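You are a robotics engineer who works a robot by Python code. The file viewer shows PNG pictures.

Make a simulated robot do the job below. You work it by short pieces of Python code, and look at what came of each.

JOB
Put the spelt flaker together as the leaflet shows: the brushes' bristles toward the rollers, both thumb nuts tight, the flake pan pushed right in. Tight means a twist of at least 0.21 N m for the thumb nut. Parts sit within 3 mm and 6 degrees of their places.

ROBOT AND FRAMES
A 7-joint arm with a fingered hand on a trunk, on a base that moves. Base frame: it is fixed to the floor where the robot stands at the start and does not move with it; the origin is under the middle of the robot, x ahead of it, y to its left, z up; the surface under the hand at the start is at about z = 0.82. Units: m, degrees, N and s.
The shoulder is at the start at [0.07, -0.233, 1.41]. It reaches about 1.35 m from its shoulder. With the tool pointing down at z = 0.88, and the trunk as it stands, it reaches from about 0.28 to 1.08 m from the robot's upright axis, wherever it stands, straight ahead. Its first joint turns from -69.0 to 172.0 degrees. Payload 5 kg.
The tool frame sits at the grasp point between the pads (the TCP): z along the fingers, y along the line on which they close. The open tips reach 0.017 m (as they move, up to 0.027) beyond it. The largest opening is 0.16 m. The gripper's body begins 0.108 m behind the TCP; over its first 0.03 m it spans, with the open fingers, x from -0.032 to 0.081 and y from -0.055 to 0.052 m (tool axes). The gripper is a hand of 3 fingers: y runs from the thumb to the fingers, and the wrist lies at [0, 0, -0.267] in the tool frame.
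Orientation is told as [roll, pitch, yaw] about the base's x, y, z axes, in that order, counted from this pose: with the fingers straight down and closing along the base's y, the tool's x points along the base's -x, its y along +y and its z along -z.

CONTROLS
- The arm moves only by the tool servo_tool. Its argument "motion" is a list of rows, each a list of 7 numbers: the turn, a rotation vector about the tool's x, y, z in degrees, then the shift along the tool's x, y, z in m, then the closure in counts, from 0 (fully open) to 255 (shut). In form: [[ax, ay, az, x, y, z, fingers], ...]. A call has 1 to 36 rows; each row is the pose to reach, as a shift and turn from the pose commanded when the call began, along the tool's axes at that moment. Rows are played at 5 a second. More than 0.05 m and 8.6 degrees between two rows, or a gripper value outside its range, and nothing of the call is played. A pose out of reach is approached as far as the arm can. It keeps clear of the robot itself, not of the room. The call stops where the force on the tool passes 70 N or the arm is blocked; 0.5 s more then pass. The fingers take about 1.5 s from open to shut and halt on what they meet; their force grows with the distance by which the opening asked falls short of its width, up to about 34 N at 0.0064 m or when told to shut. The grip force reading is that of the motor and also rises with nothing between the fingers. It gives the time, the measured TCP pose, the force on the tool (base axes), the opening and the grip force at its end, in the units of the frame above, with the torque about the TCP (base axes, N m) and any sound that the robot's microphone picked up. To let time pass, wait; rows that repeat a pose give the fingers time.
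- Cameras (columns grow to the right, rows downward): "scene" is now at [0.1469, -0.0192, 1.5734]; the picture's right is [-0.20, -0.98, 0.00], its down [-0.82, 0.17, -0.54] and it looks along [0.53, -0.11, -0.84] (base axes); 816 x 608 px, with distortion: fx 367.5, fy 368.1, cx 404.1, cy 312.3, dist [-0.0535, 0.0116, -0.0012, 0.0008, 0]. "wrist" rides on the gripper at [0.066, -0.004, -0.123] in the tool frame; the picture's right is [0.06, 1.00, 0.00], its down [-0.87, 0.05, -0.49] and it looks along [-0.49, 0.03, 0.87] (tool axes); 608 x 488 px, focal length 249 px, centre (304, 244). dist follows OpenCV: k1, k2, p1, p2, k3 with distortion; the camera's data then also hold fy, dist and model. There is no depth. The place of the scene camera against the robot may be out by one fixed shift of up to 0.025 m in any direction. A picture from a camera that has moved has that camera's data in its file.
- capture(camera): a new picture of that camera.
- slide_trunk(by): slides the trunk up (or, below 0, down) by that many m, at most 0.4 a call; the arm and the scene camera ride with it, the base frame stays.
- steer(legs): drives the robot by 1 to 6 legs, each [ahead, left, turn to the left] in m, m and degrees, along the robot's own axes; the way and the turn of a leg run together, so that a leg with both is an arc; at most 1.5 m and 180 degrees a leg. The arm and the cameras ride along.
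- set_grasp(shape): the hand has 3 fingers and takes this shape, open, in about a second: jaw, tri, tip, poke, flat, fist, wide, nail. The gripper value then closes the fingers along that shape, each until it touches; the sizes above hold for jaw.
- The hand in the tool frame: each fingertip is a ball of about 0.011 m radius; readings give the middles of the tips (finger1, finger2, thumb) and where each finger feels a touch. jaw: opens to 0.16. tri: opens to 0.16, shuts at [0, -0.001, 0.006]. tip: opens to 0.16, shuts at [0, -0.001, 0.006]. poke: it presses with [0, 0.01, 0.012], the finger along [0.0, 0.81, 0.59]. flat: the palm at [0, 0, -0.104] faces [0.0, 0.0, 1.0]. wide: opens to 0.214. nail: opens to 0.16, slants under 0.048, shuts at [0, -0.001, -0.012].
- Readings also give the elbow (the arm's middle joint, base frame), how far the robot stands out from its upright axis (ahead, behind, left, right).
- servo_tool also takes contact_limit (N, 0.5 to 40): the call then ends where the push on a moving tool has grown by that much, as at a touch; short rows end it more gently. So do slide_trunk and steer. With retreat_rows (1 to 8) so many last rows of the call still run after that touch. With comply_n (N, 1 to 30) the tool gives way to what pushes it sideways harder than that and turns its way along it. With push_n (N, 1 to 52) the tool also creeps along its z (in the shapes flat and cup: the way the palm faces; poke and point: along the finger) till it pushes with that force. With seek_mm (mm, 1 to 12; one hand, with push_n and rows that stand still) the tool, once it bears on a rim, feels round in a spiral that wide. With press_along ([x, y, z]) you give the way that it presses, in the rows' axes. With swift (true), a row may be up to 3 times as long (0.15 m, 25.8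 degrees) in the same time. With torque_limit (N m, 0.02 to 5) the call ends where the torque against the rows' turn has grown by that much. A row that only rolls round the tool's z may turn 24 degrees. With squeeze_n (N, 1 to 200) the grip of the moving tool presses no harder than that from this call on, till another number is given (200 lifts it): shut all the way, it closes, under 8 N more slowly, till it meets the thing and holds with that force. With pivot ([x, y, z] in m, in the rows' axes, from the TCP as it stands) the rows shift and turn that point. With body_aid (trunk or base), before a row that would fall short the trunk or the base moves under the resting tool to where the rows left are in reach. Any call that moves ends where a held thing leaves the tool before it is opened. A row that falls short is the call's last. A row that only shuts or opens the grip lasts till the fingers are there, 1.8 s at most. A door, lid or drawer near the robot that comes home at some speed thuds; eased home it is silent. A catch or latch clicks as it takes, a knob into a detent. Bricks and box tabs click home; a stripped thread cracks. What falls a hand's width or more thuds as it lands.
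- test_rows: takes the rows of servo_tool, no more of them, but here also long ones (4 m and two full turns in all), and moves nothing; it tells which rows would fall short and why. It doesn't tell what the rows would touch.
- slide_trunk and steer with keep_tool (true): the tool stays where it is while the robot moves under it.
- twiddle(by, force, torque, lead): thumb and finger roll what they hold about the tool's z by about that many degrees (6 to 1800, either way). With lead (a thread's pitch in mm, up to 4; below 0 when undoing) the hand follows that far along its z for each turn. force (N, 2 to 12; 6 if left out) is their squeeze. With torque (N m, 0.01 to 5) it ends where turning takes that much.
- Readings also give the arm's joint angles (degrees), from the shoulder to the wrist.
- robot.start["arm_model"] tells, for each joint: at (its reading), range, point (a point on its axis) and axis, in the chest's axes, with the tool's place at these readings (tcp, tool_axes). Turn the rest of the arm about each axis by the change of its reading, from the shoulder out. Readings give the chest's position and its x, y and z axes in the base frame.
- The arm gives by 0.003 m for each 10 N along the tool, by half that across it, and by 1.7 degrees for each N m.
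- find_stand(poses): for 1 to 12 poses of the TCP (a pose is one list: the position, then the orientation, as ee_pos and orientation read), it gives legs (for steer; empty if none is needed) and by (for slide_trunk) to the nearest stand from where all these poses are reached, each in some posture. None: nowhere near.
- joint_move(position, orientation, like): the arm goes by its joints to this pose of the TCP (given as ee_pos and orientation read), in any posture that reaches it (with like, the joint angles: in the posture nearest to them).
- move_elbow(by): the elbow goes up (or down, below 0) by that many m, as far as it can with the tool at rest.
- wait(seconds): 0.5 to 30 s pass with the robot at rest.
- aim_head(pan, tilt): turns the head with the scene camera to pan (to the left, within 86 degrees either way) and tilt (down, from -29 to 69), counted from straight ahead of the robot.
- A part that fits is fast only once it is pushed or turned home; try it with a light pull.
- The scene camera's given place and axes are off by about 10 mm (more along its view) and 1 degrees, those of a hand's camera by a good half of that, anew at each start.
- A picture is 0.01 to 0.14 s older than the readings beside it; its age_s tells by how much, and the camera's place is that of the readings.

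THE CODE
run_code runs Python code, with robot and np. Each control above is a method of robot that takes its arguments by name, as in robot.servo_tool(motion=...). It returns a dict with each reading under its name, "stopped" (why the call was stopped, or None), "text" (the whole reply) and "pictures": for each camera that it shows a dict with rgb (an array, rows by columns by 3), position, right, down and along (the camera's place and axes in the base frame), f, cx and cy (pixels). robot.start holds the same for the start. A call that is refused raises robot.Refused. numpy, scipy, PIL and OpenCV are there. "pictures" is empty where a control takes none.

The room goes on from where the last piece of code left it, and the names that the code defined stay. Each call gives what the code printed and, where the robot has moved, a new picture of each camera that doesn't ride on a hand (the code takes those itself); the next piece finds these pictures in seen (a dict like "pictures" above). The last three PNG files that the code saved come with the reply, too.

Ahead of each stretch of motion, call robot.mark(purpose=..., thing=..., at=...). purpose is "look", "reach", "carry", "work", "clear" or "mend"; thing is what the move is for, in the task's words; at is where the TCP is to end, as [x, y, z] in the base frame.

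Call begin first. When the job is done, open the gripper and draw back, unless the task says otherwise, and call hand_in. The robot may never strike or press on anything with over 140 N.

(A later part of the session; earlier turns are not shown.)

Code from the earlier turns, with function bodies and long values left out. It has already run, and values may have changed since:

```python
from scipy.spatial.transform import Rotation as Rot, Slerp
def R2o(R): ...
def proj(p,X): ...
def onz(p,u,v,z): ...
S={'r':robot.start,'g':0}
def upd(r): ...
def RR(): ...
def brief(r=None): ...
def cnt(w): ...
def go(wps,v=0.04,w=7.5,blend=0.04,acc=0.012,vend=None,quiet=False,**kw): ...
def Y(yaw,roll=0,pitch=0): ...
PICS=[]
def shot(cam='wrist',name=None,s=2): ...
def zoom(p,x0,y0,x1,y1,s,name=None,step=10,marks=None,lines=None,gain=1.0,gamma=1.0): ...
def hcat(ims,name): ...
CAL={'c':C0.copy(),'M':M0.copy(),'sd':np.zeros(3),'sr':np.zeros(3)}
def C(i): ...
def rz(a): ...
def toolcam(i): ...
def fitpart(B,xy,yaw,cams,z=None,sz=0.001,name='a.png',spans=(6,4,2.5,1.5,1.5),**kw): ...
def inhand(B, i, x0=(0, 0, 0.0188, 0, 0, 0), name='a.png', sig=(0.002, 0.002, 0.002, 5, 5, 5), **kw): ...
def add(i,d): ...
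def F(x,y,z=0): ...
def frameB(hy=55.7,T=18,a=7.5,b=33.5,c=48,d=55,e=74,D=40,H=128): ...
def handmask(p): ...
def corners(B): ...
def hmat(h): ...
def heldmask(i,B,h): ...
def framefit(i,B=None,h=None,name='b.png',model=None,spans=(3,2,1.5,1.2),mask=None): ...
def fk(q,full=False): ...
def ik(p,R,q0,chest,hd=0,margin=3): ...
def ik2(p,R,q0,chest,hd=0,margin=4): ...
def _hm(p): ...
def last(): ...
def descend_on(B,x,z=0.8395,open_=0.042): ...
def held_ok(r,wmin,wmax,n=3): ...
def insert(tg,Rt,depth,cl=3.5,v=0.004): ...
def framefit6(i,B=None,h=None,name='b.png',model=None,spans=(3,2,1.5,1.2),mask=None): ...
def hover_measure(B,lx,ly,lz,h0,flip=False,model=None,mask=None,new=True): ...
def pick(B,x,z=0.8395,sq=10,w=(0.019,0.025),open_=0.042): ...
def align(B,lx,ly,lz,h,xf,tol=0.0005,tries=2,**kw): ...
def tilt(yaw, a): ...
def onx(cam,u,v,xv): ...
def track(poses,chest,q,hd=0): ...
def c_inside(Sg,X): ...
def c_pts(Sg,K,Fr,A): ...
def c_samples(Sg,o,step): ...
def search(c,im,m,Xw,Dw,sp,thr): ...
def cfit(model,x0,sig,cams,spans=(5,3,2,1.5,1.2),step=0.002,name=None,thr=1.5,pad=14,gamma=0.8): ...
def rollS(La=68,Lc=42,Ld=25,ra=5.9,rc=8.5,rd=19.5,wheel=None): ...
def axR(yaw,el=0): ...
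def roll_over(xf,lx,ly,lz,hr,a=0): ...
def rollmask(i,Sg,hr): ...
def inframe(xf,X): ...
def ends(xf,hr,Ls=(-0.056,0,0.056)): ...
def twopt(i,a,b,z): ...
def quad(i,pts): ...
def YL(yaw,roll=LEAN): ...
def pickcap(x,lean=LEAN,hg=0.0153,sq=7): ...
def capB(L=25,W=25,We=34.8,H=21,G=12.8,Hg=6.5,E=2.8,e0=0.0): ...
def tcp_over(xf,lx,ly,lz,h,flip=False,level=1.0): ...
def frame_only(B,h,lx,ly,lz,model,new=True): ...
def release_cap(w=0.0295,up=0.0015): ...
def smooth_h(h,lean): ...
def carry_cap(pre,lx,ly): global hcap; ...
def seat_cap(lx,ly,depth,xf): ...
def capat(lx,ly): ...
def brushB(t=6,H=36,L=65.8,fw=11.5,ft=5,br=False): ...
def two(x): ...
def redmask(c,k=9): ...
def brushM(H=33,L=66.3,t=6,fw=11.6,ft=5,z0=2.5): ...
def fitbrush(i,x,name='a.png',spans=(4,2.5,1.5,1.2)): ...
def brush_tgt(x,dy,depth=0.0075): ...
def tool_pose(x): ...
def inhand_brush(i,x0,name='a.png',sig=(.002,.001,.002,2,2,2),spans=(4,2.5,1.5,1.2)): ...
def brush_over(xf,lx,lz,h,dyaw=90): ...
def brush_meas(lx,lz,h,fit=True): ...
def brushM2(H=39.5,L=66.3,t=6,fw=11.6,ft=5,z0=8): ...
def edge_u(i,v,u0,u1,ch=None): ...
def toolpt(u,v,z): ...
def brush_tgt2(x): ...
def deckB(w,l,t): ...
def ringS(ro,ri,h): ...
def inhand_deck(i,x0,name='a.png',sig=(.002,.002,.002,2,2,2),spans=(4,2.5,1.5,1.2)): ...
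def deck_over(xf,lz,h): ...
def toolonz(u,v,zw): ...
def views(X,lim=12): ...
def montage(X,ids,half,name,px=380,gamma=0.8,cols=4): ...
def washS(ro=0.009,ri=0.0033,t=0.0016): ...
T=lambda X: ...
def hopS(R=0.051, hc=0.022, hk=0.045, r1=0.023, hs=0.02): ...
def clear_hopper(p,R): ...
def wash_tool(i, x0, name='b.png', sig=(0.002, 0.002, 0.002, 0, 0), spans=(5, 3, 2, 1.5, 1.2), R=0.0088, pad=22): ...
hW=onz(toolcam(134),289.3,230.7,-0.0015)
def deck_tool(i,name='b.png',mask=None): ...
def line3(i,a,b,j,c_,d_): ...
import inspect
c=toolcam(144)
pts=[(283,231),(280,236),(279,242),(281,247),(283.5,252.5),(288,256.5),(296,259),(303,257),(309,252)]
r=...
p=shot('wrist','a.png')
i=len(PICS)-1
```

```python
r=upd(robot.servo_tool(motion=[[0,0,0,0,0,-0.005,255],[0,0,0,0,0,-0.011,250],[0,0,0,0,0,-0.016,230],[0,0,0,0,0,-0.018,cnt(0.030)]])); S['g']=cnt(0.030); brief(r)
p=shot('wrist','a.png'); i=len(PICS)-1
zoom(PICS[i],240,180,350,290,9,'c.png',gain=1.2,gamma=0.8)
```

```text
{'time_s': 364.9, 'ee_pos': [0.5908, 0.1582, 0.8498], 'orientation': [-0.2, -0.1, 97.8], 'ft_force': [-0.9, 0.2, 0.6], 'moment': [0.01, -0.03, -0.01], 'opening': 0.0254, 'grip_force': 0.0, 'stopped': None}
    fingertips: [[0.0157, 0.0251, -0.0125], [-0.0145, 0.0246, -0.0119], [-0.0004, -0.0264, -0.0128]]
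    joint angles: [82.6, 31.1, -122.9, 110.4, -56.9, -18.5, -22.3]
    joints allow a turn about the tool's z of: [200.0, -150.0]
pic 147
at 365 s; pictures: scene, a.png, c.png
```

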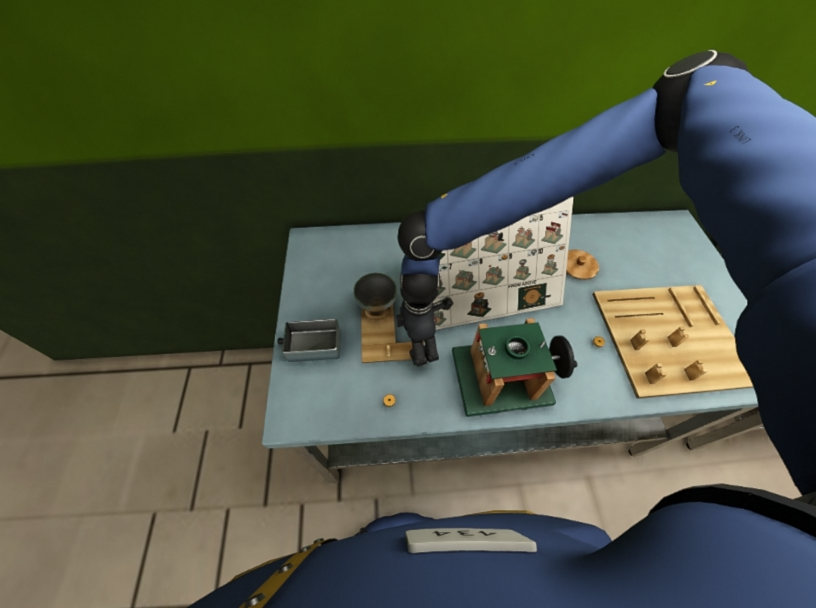

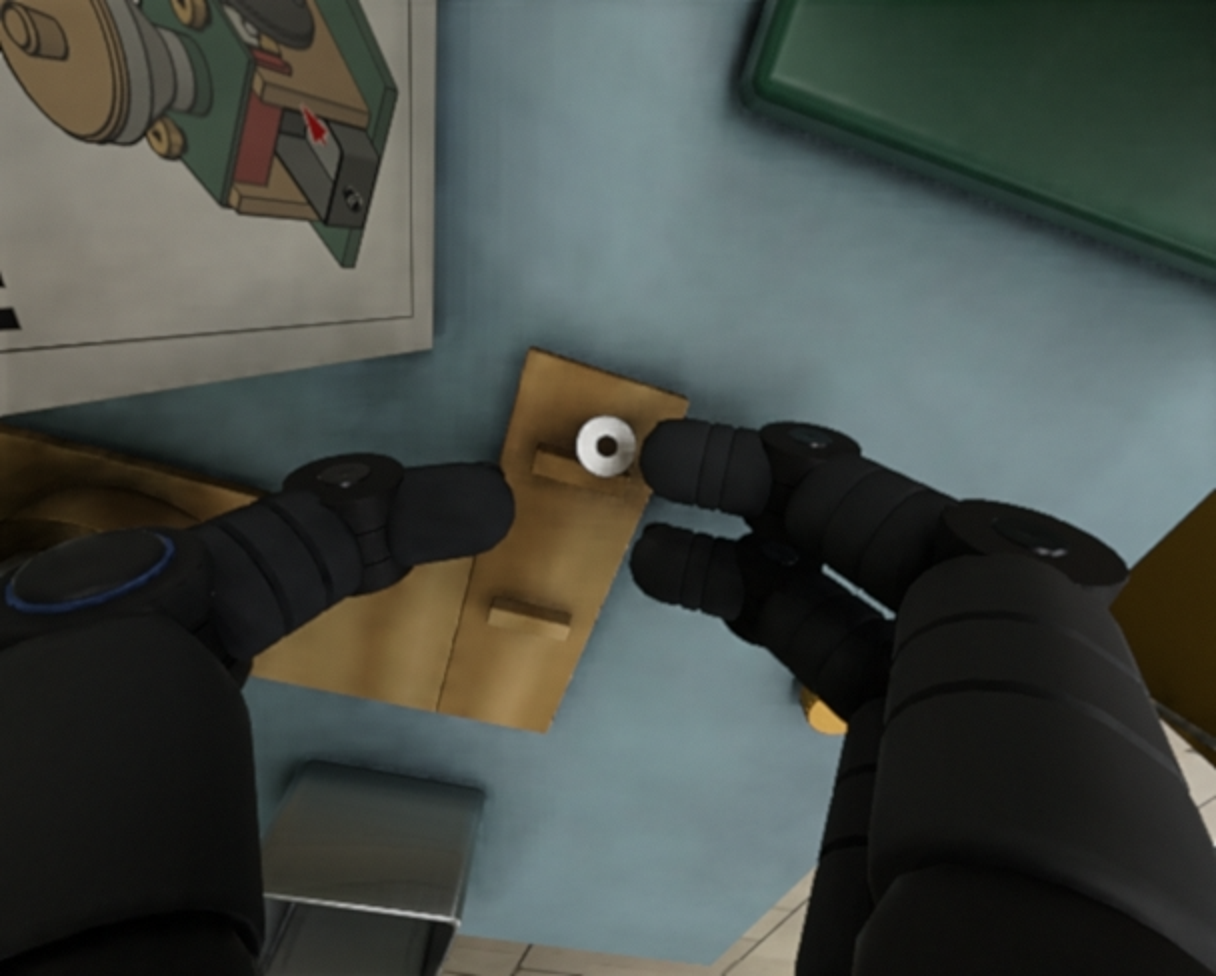

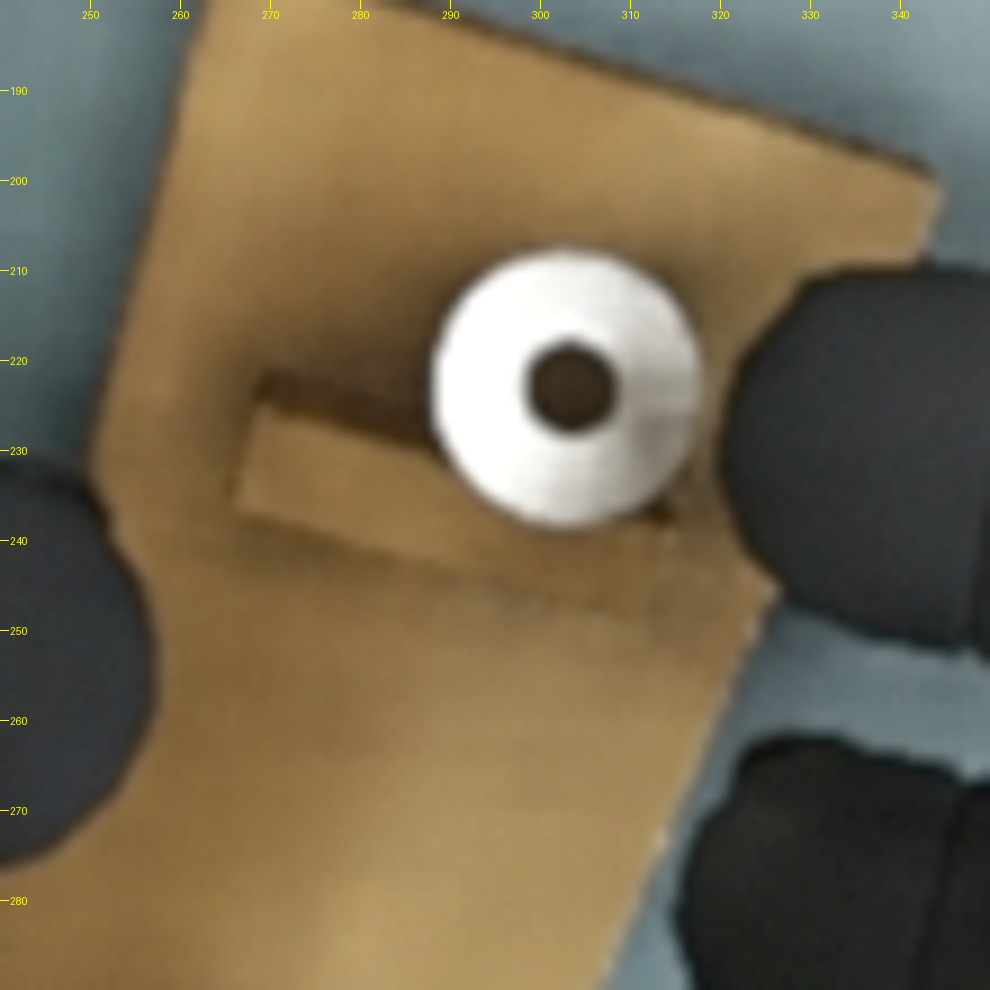

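```python
for k in range(126,148):
    p=PICS[k]; print(k,p['cam'],np.round(p['tp'],4),np.round(R2o(p['tR']),1),p['tips'])
print('hW',hW)
x=wash_tool(147,[0.003,0.008,0.019,0,-28],sig=(.003,.003,.003,15,15),R=0.009,spans=(7,4,2,1.5,1.2)); print(x)
```

```text
126 scene [0.5878 0.1624 0.8834] [ 0.   0.1 -7. ] [[0.015, 0.0283, -0.011], [-0.0149, 0.0282, -0.0125], [-0.0003, -0.029, -0.0128]]
127 wrist [0.6146 0.2439 0.8508] [-0.3 -0.2 37.9] [[0.0155, 0.0222, -0.0111], [-0.0151, 0.0214, -0.0104], [0.0006, -0.0222, -0.0124]]
128 wrist [0.6157 0.2421 0.8303] [ 2.6  0.1 42.1] [[0.0155, 0.0222, -0.0111], [-0.0151, 0.0214, -0.0104], [0.0006, -0.0222, -0.0124]]
129 wrist [0.6158 0.2437 0.8254] [ 2.6  0.1 42.1] [[0.0155, 0.0222, -0.0111], [-0.0151, 0.0214, -0.0104], [0.0006, -0.0222, -0.0124]]
130 wrist [0.6149 0.2434 0.8252] [ 1.5  0.2 42.2] [[0.0155, 0.0222, -0.0111], [-0.0151, 0.0214, -0.0104], [0.0003, -0.0223, -0.0142]]
131 wrist [0.615  0.2438 0.8252] [-0.4  0.  42.2] [[0.0145, 0.0208, -0.0121], [-0.0147, 0.0217, -0.0124], [0.0007, -0.0248, -0.013]]
132 wrist [0.6151 0.2442 0.8251] [-0.3  0.  42.2] [[0.0158, 0.0149, -0.011], [-0.015, 0.0126, -0.0116], [-0.0007, -0.0182, -0.0125]]
133 wrist [0.6154 0.2438 0.8248] [-0.2  0.  42.1] [[0.0158, 0.0149, -0.011], [-0.0148, 0.009, -0.0129], [-0.0002, -0.0172, -0.0129]]
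134 wrist [0.6157 0.2436 0.8401] [-0.3  0.1 42.2] [[0.0151, 0.0165, -0.0109], [-0.0148, 0.009, -0.0129], [0.0008, -0.0166, -0.0124]]
135 wrist [0.4832 0.0239 1.0048] [ 0.  -0.2 42.1] [[0.0138, 0.0157, -0.0108], [-0.0148, 0.009, -0.0129], [-0.0004, -0.0171, -0.0121]]
136 wrist [0.4817 0.0247 0.9992] [ 0.  -0.2 42.1] [[0.0138, 0.0157, -0.0108], [-0.0148, 0.009, -0.0129], [-0.0004, -0.0171, -0.0121]]
137 wrist [0.483  0.0239 0.9924] [ 0.  -0.2 42.1] [[0.0138, 0.0157, -0.0108], [-0.0148, 0.009, -0.0129], [-0.0004, -0.0171, -0.0121]]
138 wrist [0.4826 0.024  0.9879] [ 0.  -0.2 42.1] [[0.0138, 0.0157, -0.0108], [-0.0148, 0.009, -0.0129], [-0.0004, -0.0171, -0.0121]]
139 wrist [0.4822 0.0244 0.9832] [ 0.  -0.2 42.1] [[0.0151, 0.0219, -0.0127], [-0.0147, 0.0208, -0.0125], [0.0, -0.0233, -0.0133]]
140 wrist [0.5892 0.1525 0.842 ] [-0.1  0.  97.8] [[0.0149, 0.0187, -0.012], [-0.0144, 0.0188, -0.0119], [0.0, -0.0205, -0.0123]]
141 wrist [0.5905 0.1567 0.8359] [-0.1 -0.1 97.8] [[0.0149, 0.0187, -0.012], [-0.0144, 0.0188, -0.0119], [0.0, -0.0205, -0.0123]]
142 wrist [0.5905 0.1567 0.8359] [-0.1 -0.1 97.8] [[0.0149, 0.0187, -0.012], [-0.0144, 0.0188, -0.0119], [0.0, -0.0205, -0.0123]]
143 wrist [0.5901 0.1563 0.8336] [-0.2 -0.1 97.8] [[0.0149, 0.0187, -0.012], [-0.0144, 0.0188, -0.0119], [0.0, -0.0205, -0.0123]]
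144 wrist [0.5902 0.157  0.8319] [-0.2 -0.1 97.8] [[0.0145, 0.0093, -0.0135], [-0.0147, 0.0121, -0.0126], [-0.0004, -0.0132, -0.0143]]
145 wrist [0.5902 0.157  0.8319] [-0.2 -0.1 97.8] [[0.0145, 0.0093, -0.0135], [-0.0147, 0.0121, -0.0126], [-0.0004, -0.0132, -0.0143]]
146 wrist [0.5903 0.1569 0.832 ] [-0.1 -0.1 97.8] [[0.0157, 0.0049, -0.0119], [-0.0156, 0.0072, -0.0127], [-0.0001, -0.0086, -0.015]]
147 wrist [0.5908 0.1582 0.8498] [-0.2 -0.1 97.8] [[0.0157, 0.0251, -0.0125], [-0.0145, 0.0246, -0.0119], [-0.0004, -0.0264, -0.0128]]
hW [ 0.0083 -0.0007 -0.0015]
cfit [  0.0039   0.007    0.0187   1.8976 -31.0533] n [(117, 122)] med 0.17
[  0.0039   0.007    0.0187   1.8976 -31.0533]
at 365 s; pictures: b.png
```

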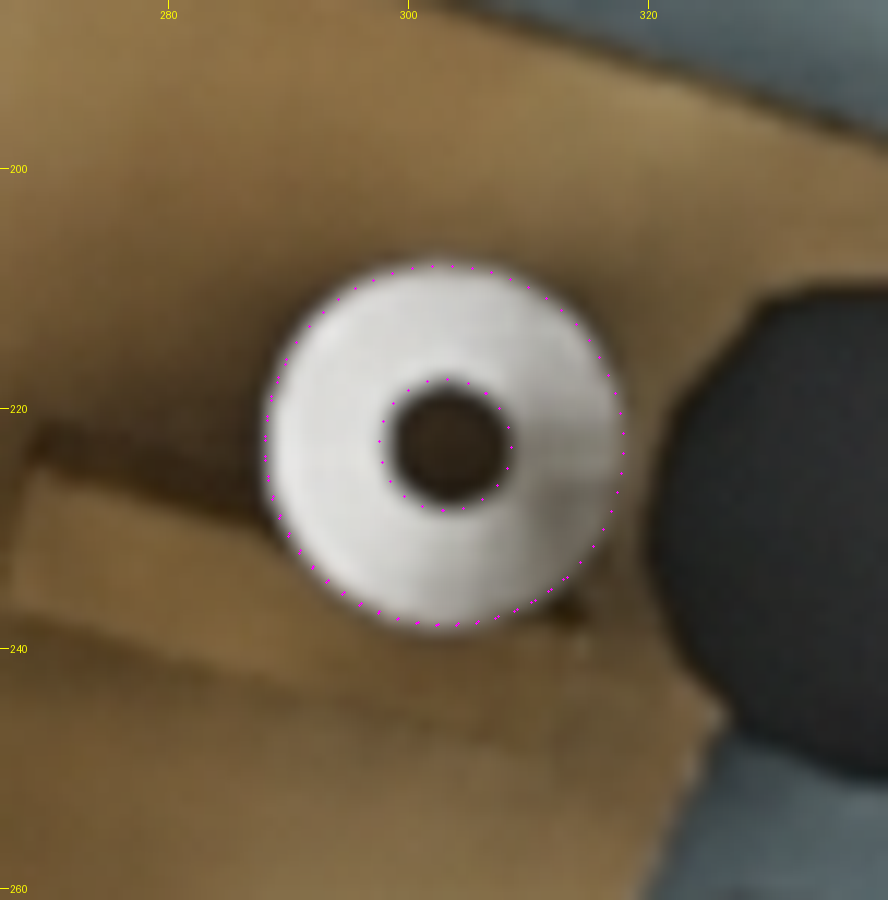

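```python
hcat([zoom(PICS[k],225,180,365,320,4.5,None,gain=1.4,gamma=0.7) for k in (127,131)],'a.png')
hcat([zoom(PICS[k],250,200,340,290,7,None,gain=1.5,gamma=0.65) for k in (133,134)],'b.png')
hcat([zoom(PICS[k],250,200,340,290,7,None,gain=1.5,gamma=0.65) for k in (135,138)],'c.png')
```

```text
at 365 s; pictures: a.png, b.png, c.png
```

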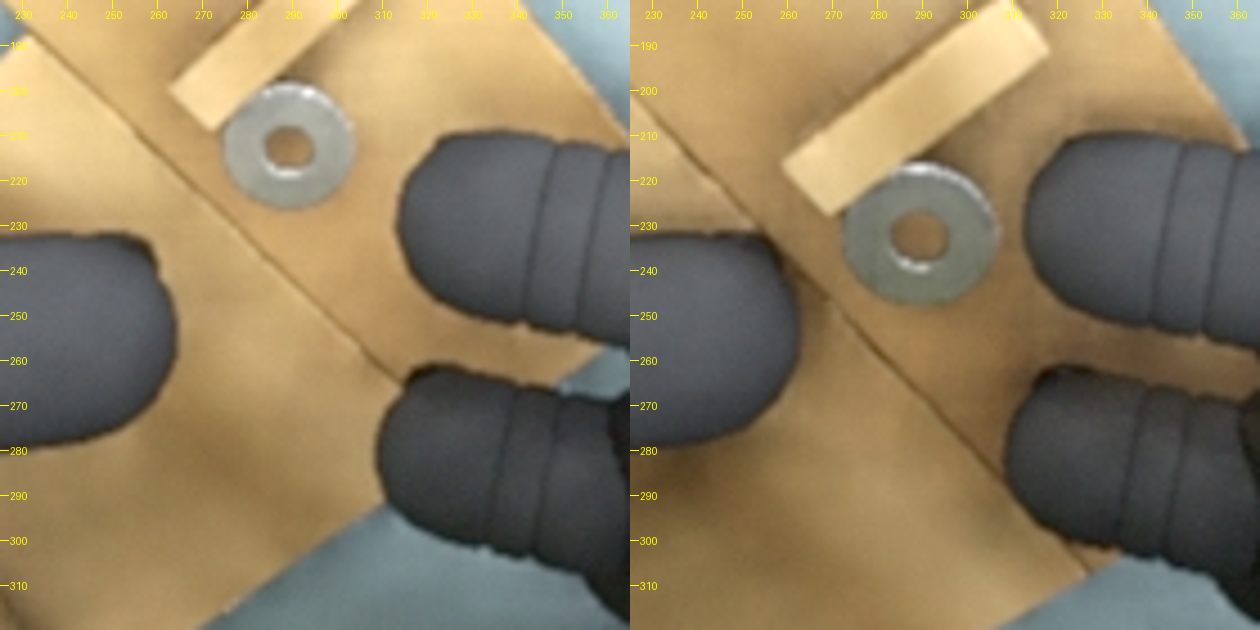

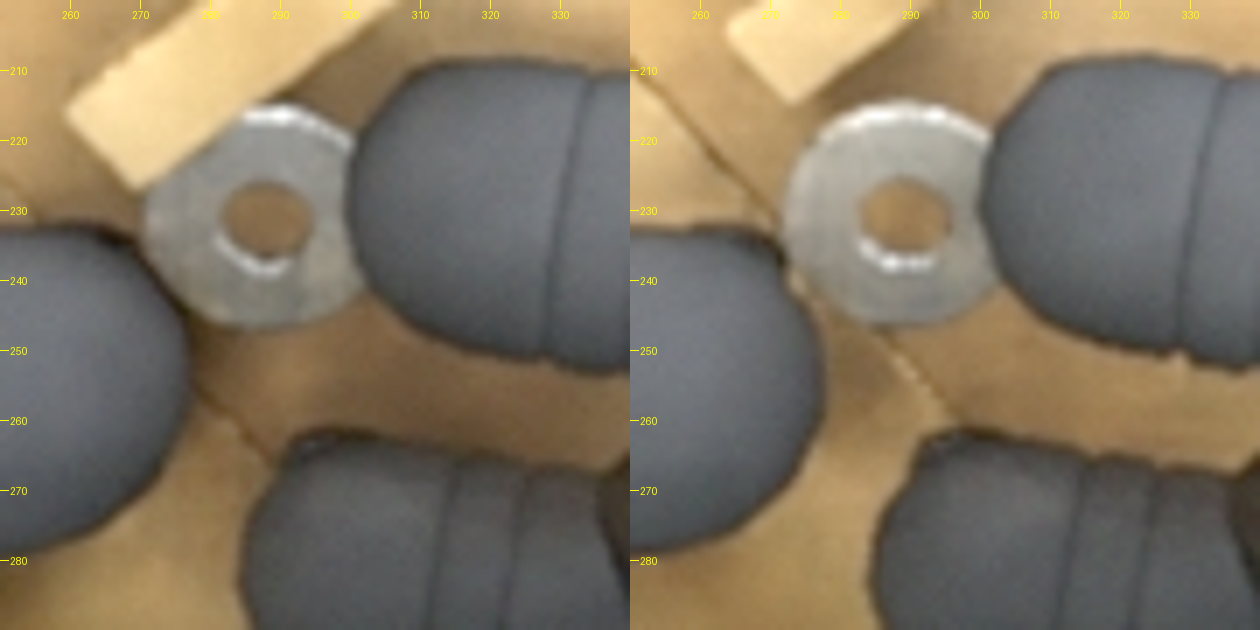

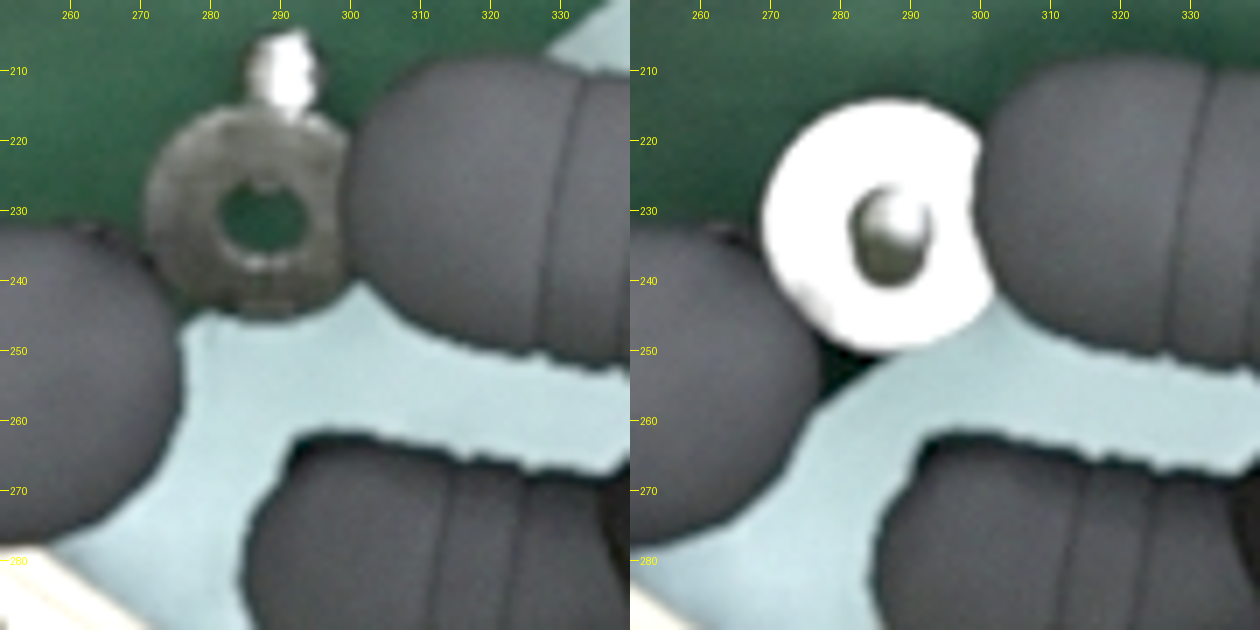

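```python
hcat([zoom(PICS[134],255,222,305,282,13,None,gain=2.2,gamma=0.6,step=5),zoom(PICS[135],255,222,305,282,13,None,gain=2.0,gamma=0.6,step=5)],'a.png')
hcat([zoom(PICS[127],235,222,275,282,13,None,gain=2.0,gamma=0.6,step=5),zoom(PICS[139],300,235,340,295,13,None,gain=2.0,gamma=0.6,step=5)],'b.png')
p=PICS[147]; c=toolcam(147)
def T2B(p,v): return p['tp']+p['tR']@np.array(v)
zb=0.8498-0.8245
for nm,uv,z in [('board far-out',(265.5,174),zb),('board near-out',(344.5,199),zb),('board near edge',(307,290),zb),('board far edge',(250,230),zb),('ridge a',(269,225),zb-0.008),('ridge b',(266,236.5),zb-0.008),('ridge c',(315,239),zb-0.008),('ridge d',(312,249),zb-0.008)]:
    v=onz(c,*uv,z); print(nm,np.round(v*1000,1),np.round(T2B(p,v),4))
print('washer',np.round(T2B(p,x[:3]),4))
for k in (131,132,133,134): 
    xx=wash_tool(k,[0.008,-0.0005,-0.0015,0,0],R=0.009,name='c.png',sig=(.002,.002,.0003,0,0))
```

```text
board far-out [ 30.2 -15.9  25.3] [0.6108 0.1305 0.8245]
board near-out [18.1 31.1 25.3] [0.5625 0.1361 0.8244]
board near edge [-52.8  13.4  25.3] [0.5704 0.2087 0.8245]
board far edge [ -5.8 -26.2  25.3] [0.6161 0.1676 0.8246]
ridge a [  2.1 -13.3  17.3] [0.6043 0.1579 0.8325]
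ridge b [ -5.7 -15.1  17.3] [0.6051 0.166  0.8326]
ridge c [-5.8 14.9 17.3] [0.5753 0.162  0.8325]
ridge d [-13.   13.6  17.3] [0.5756 0.1693 0.8325]
washer [0.5844 0.1534 0.8311]
cfit [ 0.0072 -0.0005 -0.0015  0.      0.    ] n [(104, 128)] med 0.27
cfit [ 0.0081 -0.0017 -0.0016  0.      0.    ] n [(69, 88)] med 0.16
cfit [ 0.0078 -0.0012 -0.0015  0.      0.    ] n [(63, 84)] med 0.17
cfit [ 0.0081 -0.0005 -0.0015  0.      0.    ] n [(94, 101)] med 0.21
at 365 s; pictures: a.png, b.png, c.png
```

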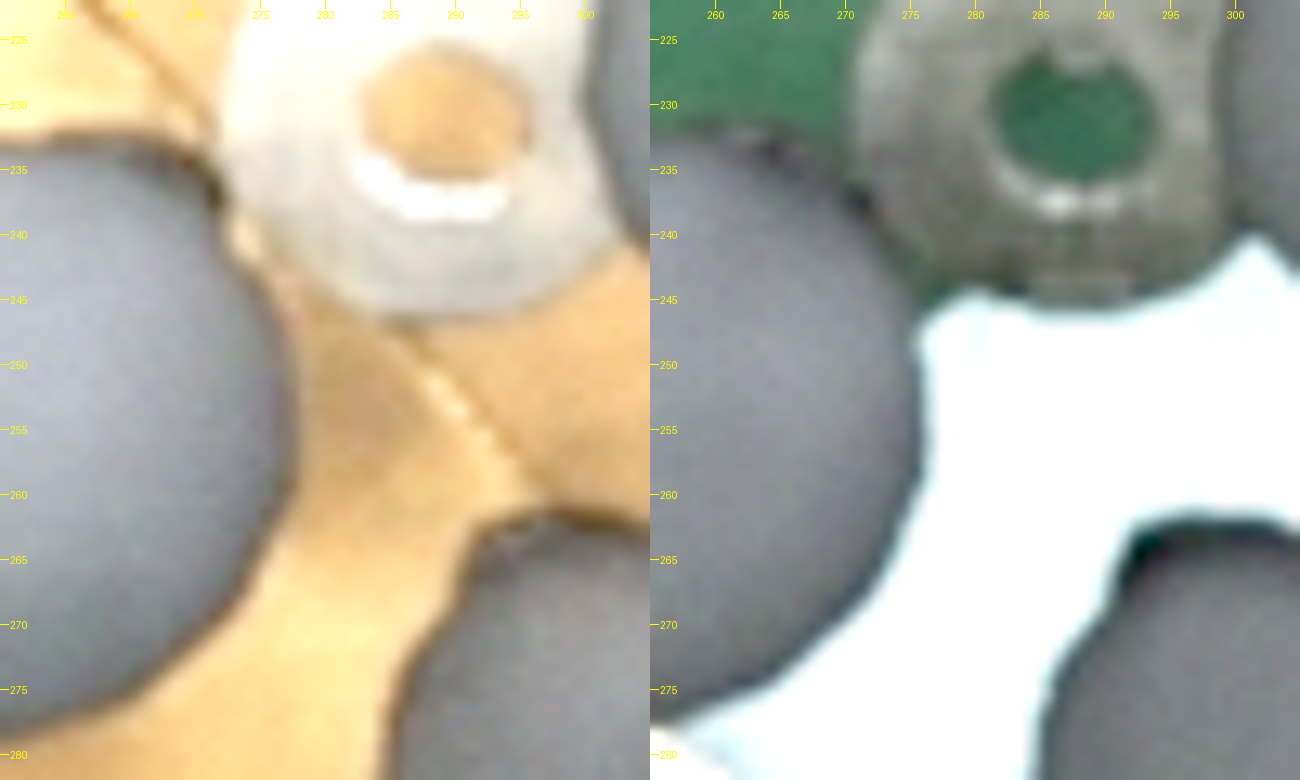

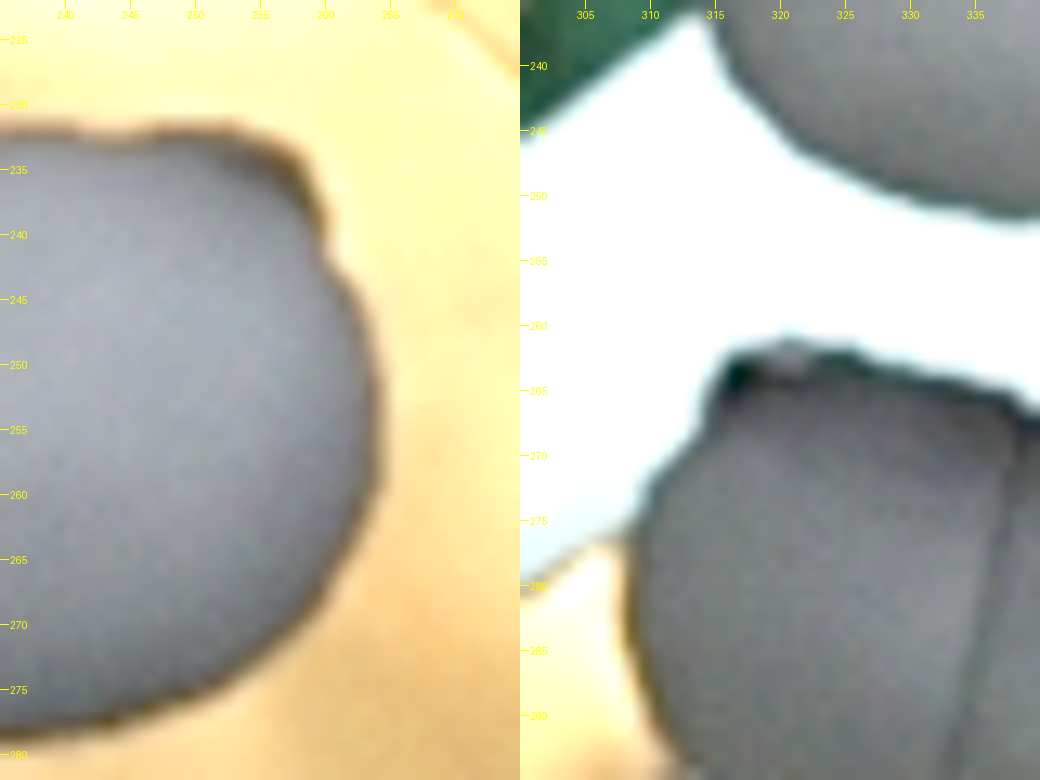

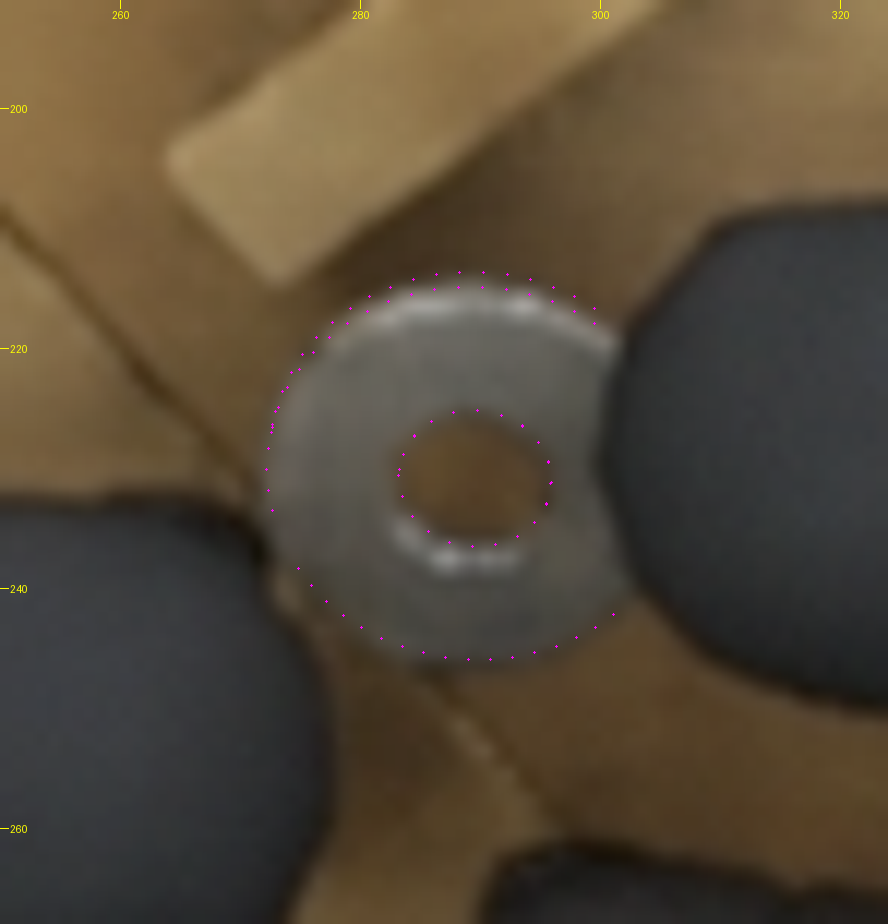

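```python
def ballsil(c,ctr,r,n=72):
    o=np.array(c['position']); d=np.array(ctr)-o; L=np.linalg.norm(d); d/=L
    a=np.cross(d,[0,1,0]); a/=np.linalg.norm(a); b=np.cross(d,a)
    rr=r*np.sqrt(1-(r/L)**2); cc=o+d*(L-r*r/L)
    return [proj(c,cc+rr*(np.cos(t)*a+np.sin(t)*b)) for t in np.linspace(0,2*np.pi,n)]
ims=[]
for k in (139,147):
    c=toolcam(k); t=np.array(PICS[k]['tips']); t[:,0]=[0.015,-0.015,0]
    L=[[tuple(np.array(q)+0.5) for q in ballsil(c,t[j],[0.011,0.011,0.012][j])] for j in range(3)]
    ims.append(zoom(PICS[k],205,200,370,310,7,None,gain=1.6,gamma=0.7,lines=L))
ims[0].save('a.png'); ims[1].save('b.png')
c=toolcam(139)
print(np.round(onz(c,272.5-.5,236-.5,-0.0008)*1000,1),np.round(onz(c,316-.5,262.5-.5,-0.0008)*1000,1))
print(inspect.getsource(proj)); print(CAL)
```

```text
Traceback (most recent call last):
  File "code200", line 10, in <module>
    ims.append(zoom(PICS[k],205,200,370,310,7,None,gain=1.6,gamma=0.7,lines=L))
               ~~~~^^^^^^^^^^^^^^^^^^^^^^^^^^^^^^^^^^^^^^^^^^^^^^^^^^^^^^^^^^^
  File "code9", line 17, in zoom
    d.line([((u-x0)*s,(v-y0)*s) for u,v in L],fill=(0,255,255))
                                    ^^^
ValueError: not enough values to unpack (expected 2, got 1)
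at 365 s; pictures: none, as the robot has not moved
```

```python
ims=[]
for k in (139,147):
    c=toolcam(k); t=np.array(PICS[k]['tips']); t[:,0]=[0.015,-0.015,0]
    L=[[tuple(np.ravel(q)+0.5) for q in ballsil(c,t[j],[0.011,0.011,0.012][j])] for j in range(3)]
    ims.append(zoom(PICS[k],205,200,370,310,7,None,gain=1.6,gamma=0.7,lines=L))
ims[0].save('a.png'); ims[1].save('b.png')
c=toolcam(139)
print(np.round(onz(c,272.5-.5,236-.5,-0.0008)*1000,1),np.round(onz(c,316-.5,262.5-.5,-0.0008)*1000,1))
print(CAL)
```

```text
[ 4.6 -9.7 -0.8] [-10.8  14.7  -0.8]
{'c': array([ 0.0657,  0.0018, -0.118 ]), 'M': array([[ 0.0623,  0.998 , -0.0142],
       [-0.8715,  0.0474, -0.4881],
       [-0.4865,  0.0428,  0.8726]]), 'sd': array([ 0.0143,  0.0023, -0.0119]), 'sr': array([-0.0098,  0.0019,  0.0096])}
at 365 s; pictures: a.png, b.png
```

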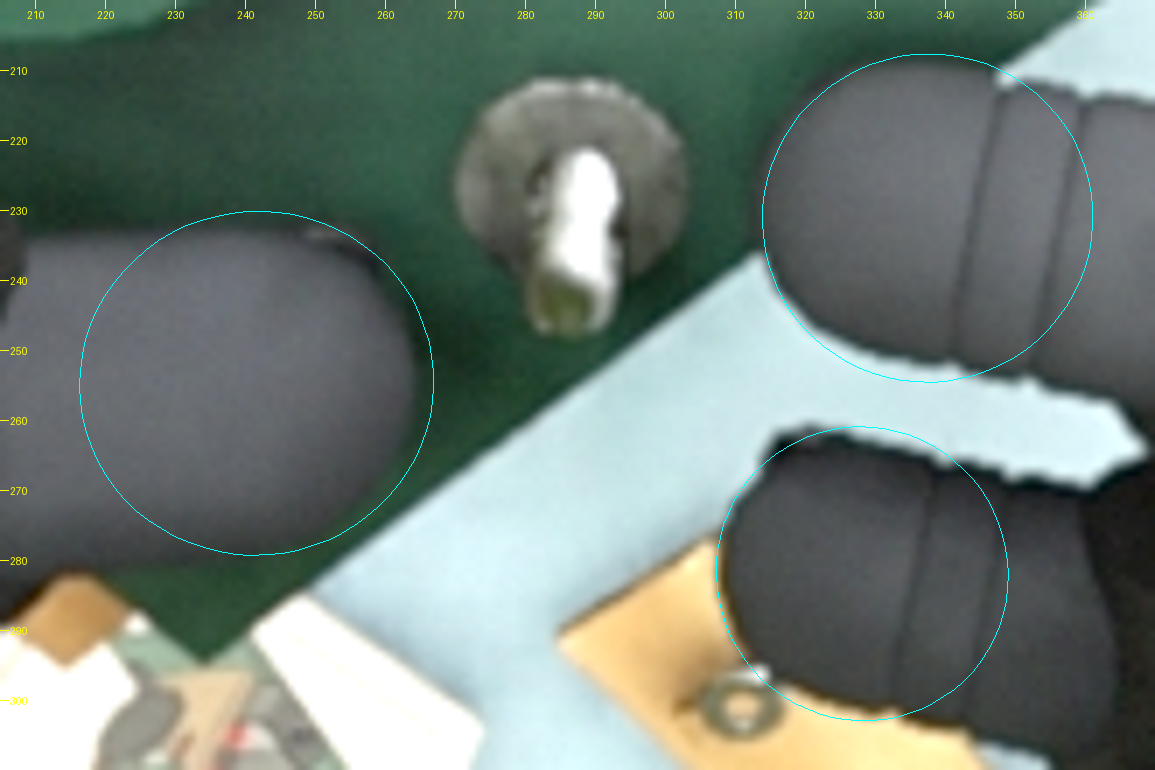

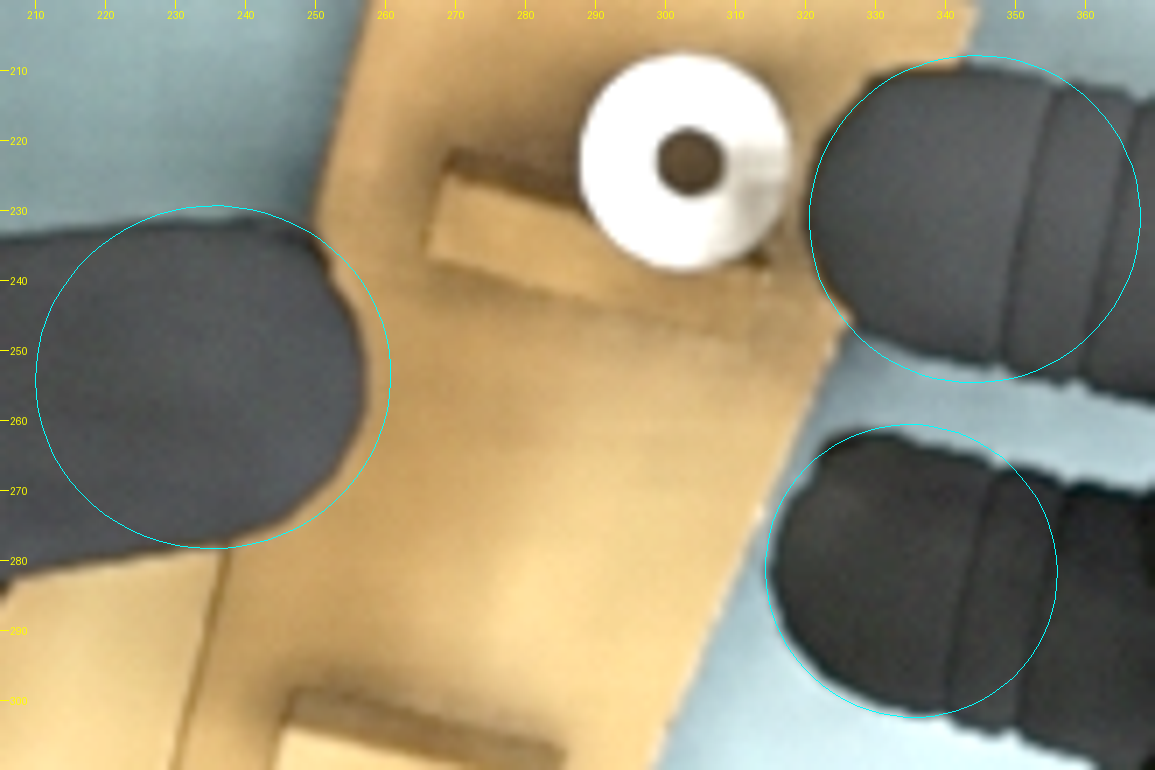

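```python
Wc=np.array([0.5844,0.1534,0.8311]); out=np.array([-0.14,-0.99,0]); out/=np.linalg.norm(out)
n=np.cos(np.radians(31))*np.array([0,0,1])+np.sin(np.radians(31))*out; up=-np.cos(np.radians(31))*out+np.sin(np.radians(31))*np.array([0,0,1])
ball=Wc+0.003*up+0.0115*n; print(ball)
Rn=Y(98)@Rot.from_rotvec([-8,0,0],degrees=True).as_matrix(); print('tool y',Rn[:,1])
if Rn[2,1]<0: Rn=Y(98)@Rot.from_rotvec([8,0,0],degrees=True).as_matrix()
print(Rn[:,1],R2o(Rn))
th=np.array([0,-0.0285,-0.0125])
pt=ball+[0,0,0.004]-Rn@th; print(pt)
robot.mark(purpose='mend',thing='washer',at=list(pt))
r=go([(pt+[0.004,0,0.003],Rn,None),(pt,Rn,None)],v=0.012,w=4,blend=0.004,acc=0.005)
p=shot('wrist','a.png'); i=len(PICS)-1
v0=p['tR'].T@(Wc-p['tp']); print(v0)
zoom(p,200,195,310,305,9,'c.png',gain=1.2,gamma=0.8,lines=[[tuple(np.ravel(proj(toolcam(i),p['tR'].T@(Wc+0.009*(np.cos(t)*up+np.sin(t)*np.cross(n,up))-p['tp'])))+.5) for t in np.linspace(0,6.29,40)]])
```

```text
[0.5839 0.1501 0.8425]
tool y [-0.9806 -0.1378  0.1392]
[-0.9806 -0.1378  0.1392] [ 8.  0. 98.]
[0.5543 0.1459 0.8381]
{'time_s': 366.2, 'ee_pos': [0.5543, 0.1435, 0.838], 'orientation': [8.1, -0.1, 97.8], 'ft_force': [0.4, 0.3, 0.6], 'moment': [-0.03, -0.01, 0.02], 'opening': 0.0287, 'grip_force': 0.1, 'stopped': None}
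    fingertips: [[0.0152, 0.0251, -0.0121], [-0.0146, 0.0257, -0.0121], [-0.0004, -0.0264, -0.0128]]
    joint angles: [81.3, 31.1, -122.9, 108.8, -59.4, -11.3, -22.9]
    joints allow a turn about the tool's z of: [200.0, -150.0]
pic 148
[-0.0057 -0.0318  0.0024]
at 366 s; pictures: scene, a.png, c.png
```

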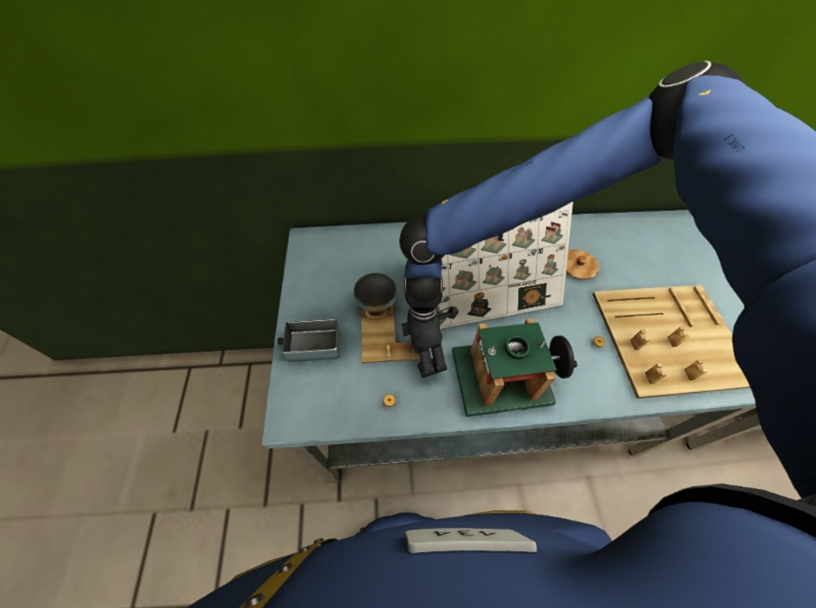

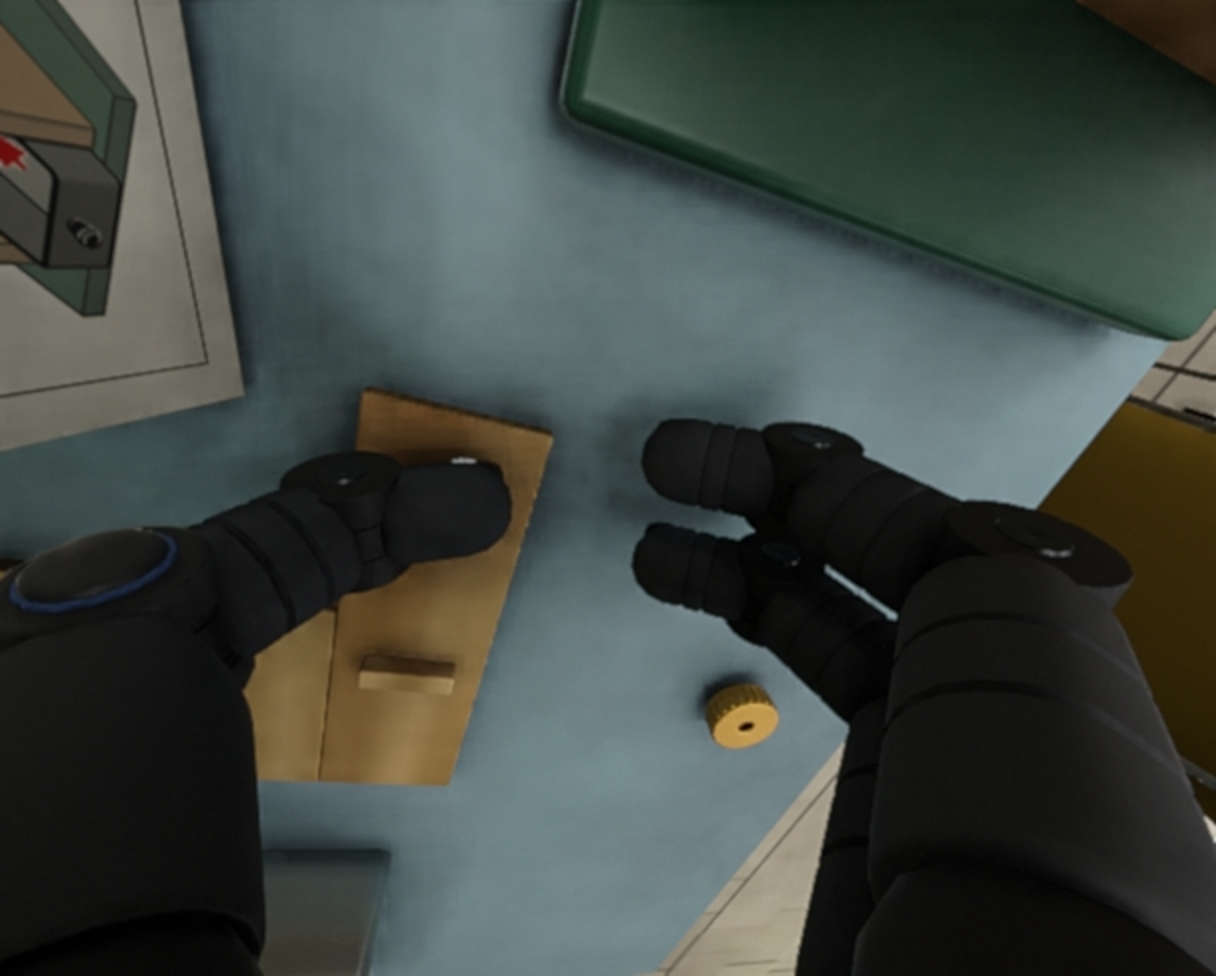

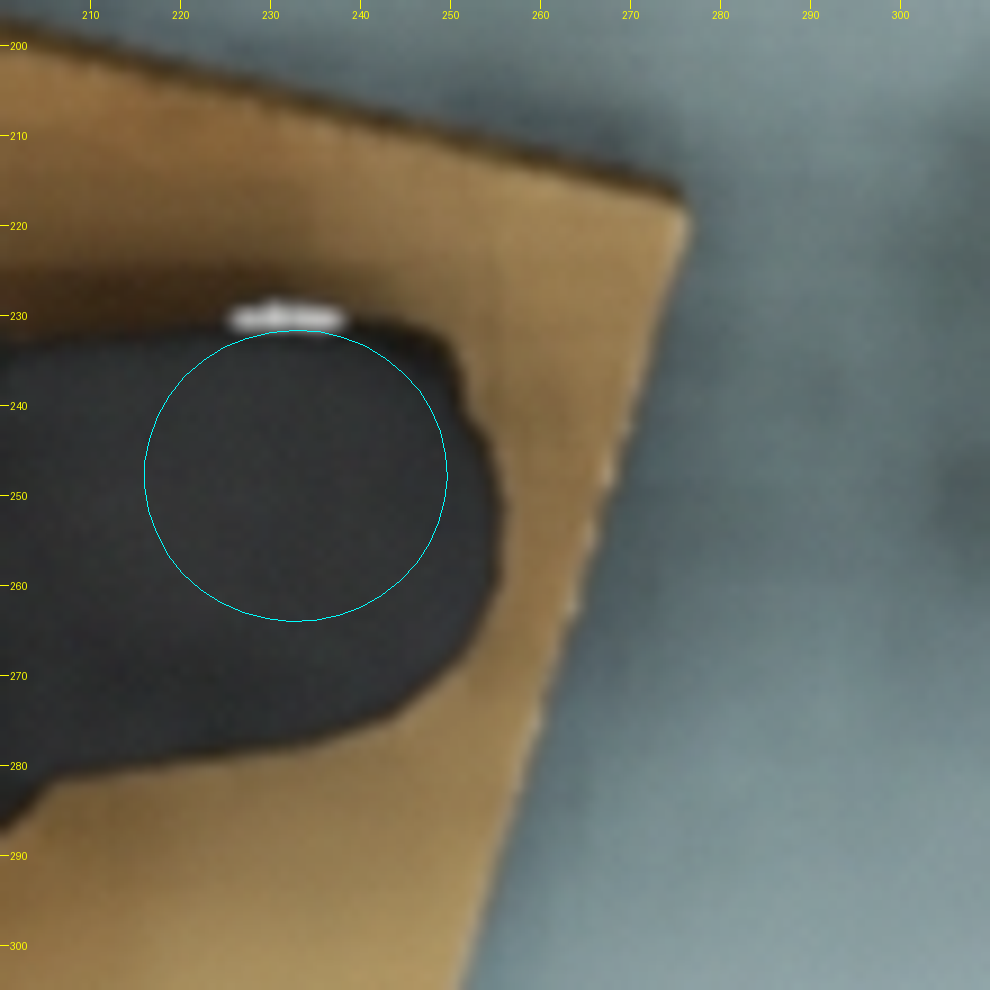

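```python
g=S['g']; Rt=RR(); dn=Rt.T@np.array([0,0,-1.]); o_t=Rt.T@out
b0=np.array([-0.001,-0.002,0])+dn*0.0015
r=upd(robot.servo_tool(motion=[[0,0,0,*b0,g]])); 
r=upd(robot.servo_tool(motion=[[0,0,0,0,0,0,g]]*3,push_n=2,press_along=list(map(float,dn)))); brief(r)
p=shot('wrist'); zoom(p,200,195,310,305,9,'c.png',gain=1.2,gamma=0.8)
```

```text
{'time_s': 367.4, 'ee_pos': [0.5541, 0.1448, 0.8351], 'orientation': [8.0, -0.2, 97.9], 'ft_force': [0.0, -0.3, 1.8], 'moment': [0.0, -0.08, -0.03], 'opening': 0.0294, 'grip_force': 0.2, 'stopped': None}
    mean force: [-0.31, -0.77, 1.18]
    fingertips: [[0.0152, 0.0251, -0.0121], [-0.0146, 0.0257, -0.0121], [-0.0004, -0.0264, -0.0128]]
    touch: [-, -, [-0.0068, -0.0293, -0.0034]]
    joint angles: [81.2, 30.9, -122.9, 108.4, -59.2, -11.2, -23.1]
    joints allow a turn about the tool's z of: [200.0, -150.0]
pic 149
at 367 s; pictures: scene, c.png
```

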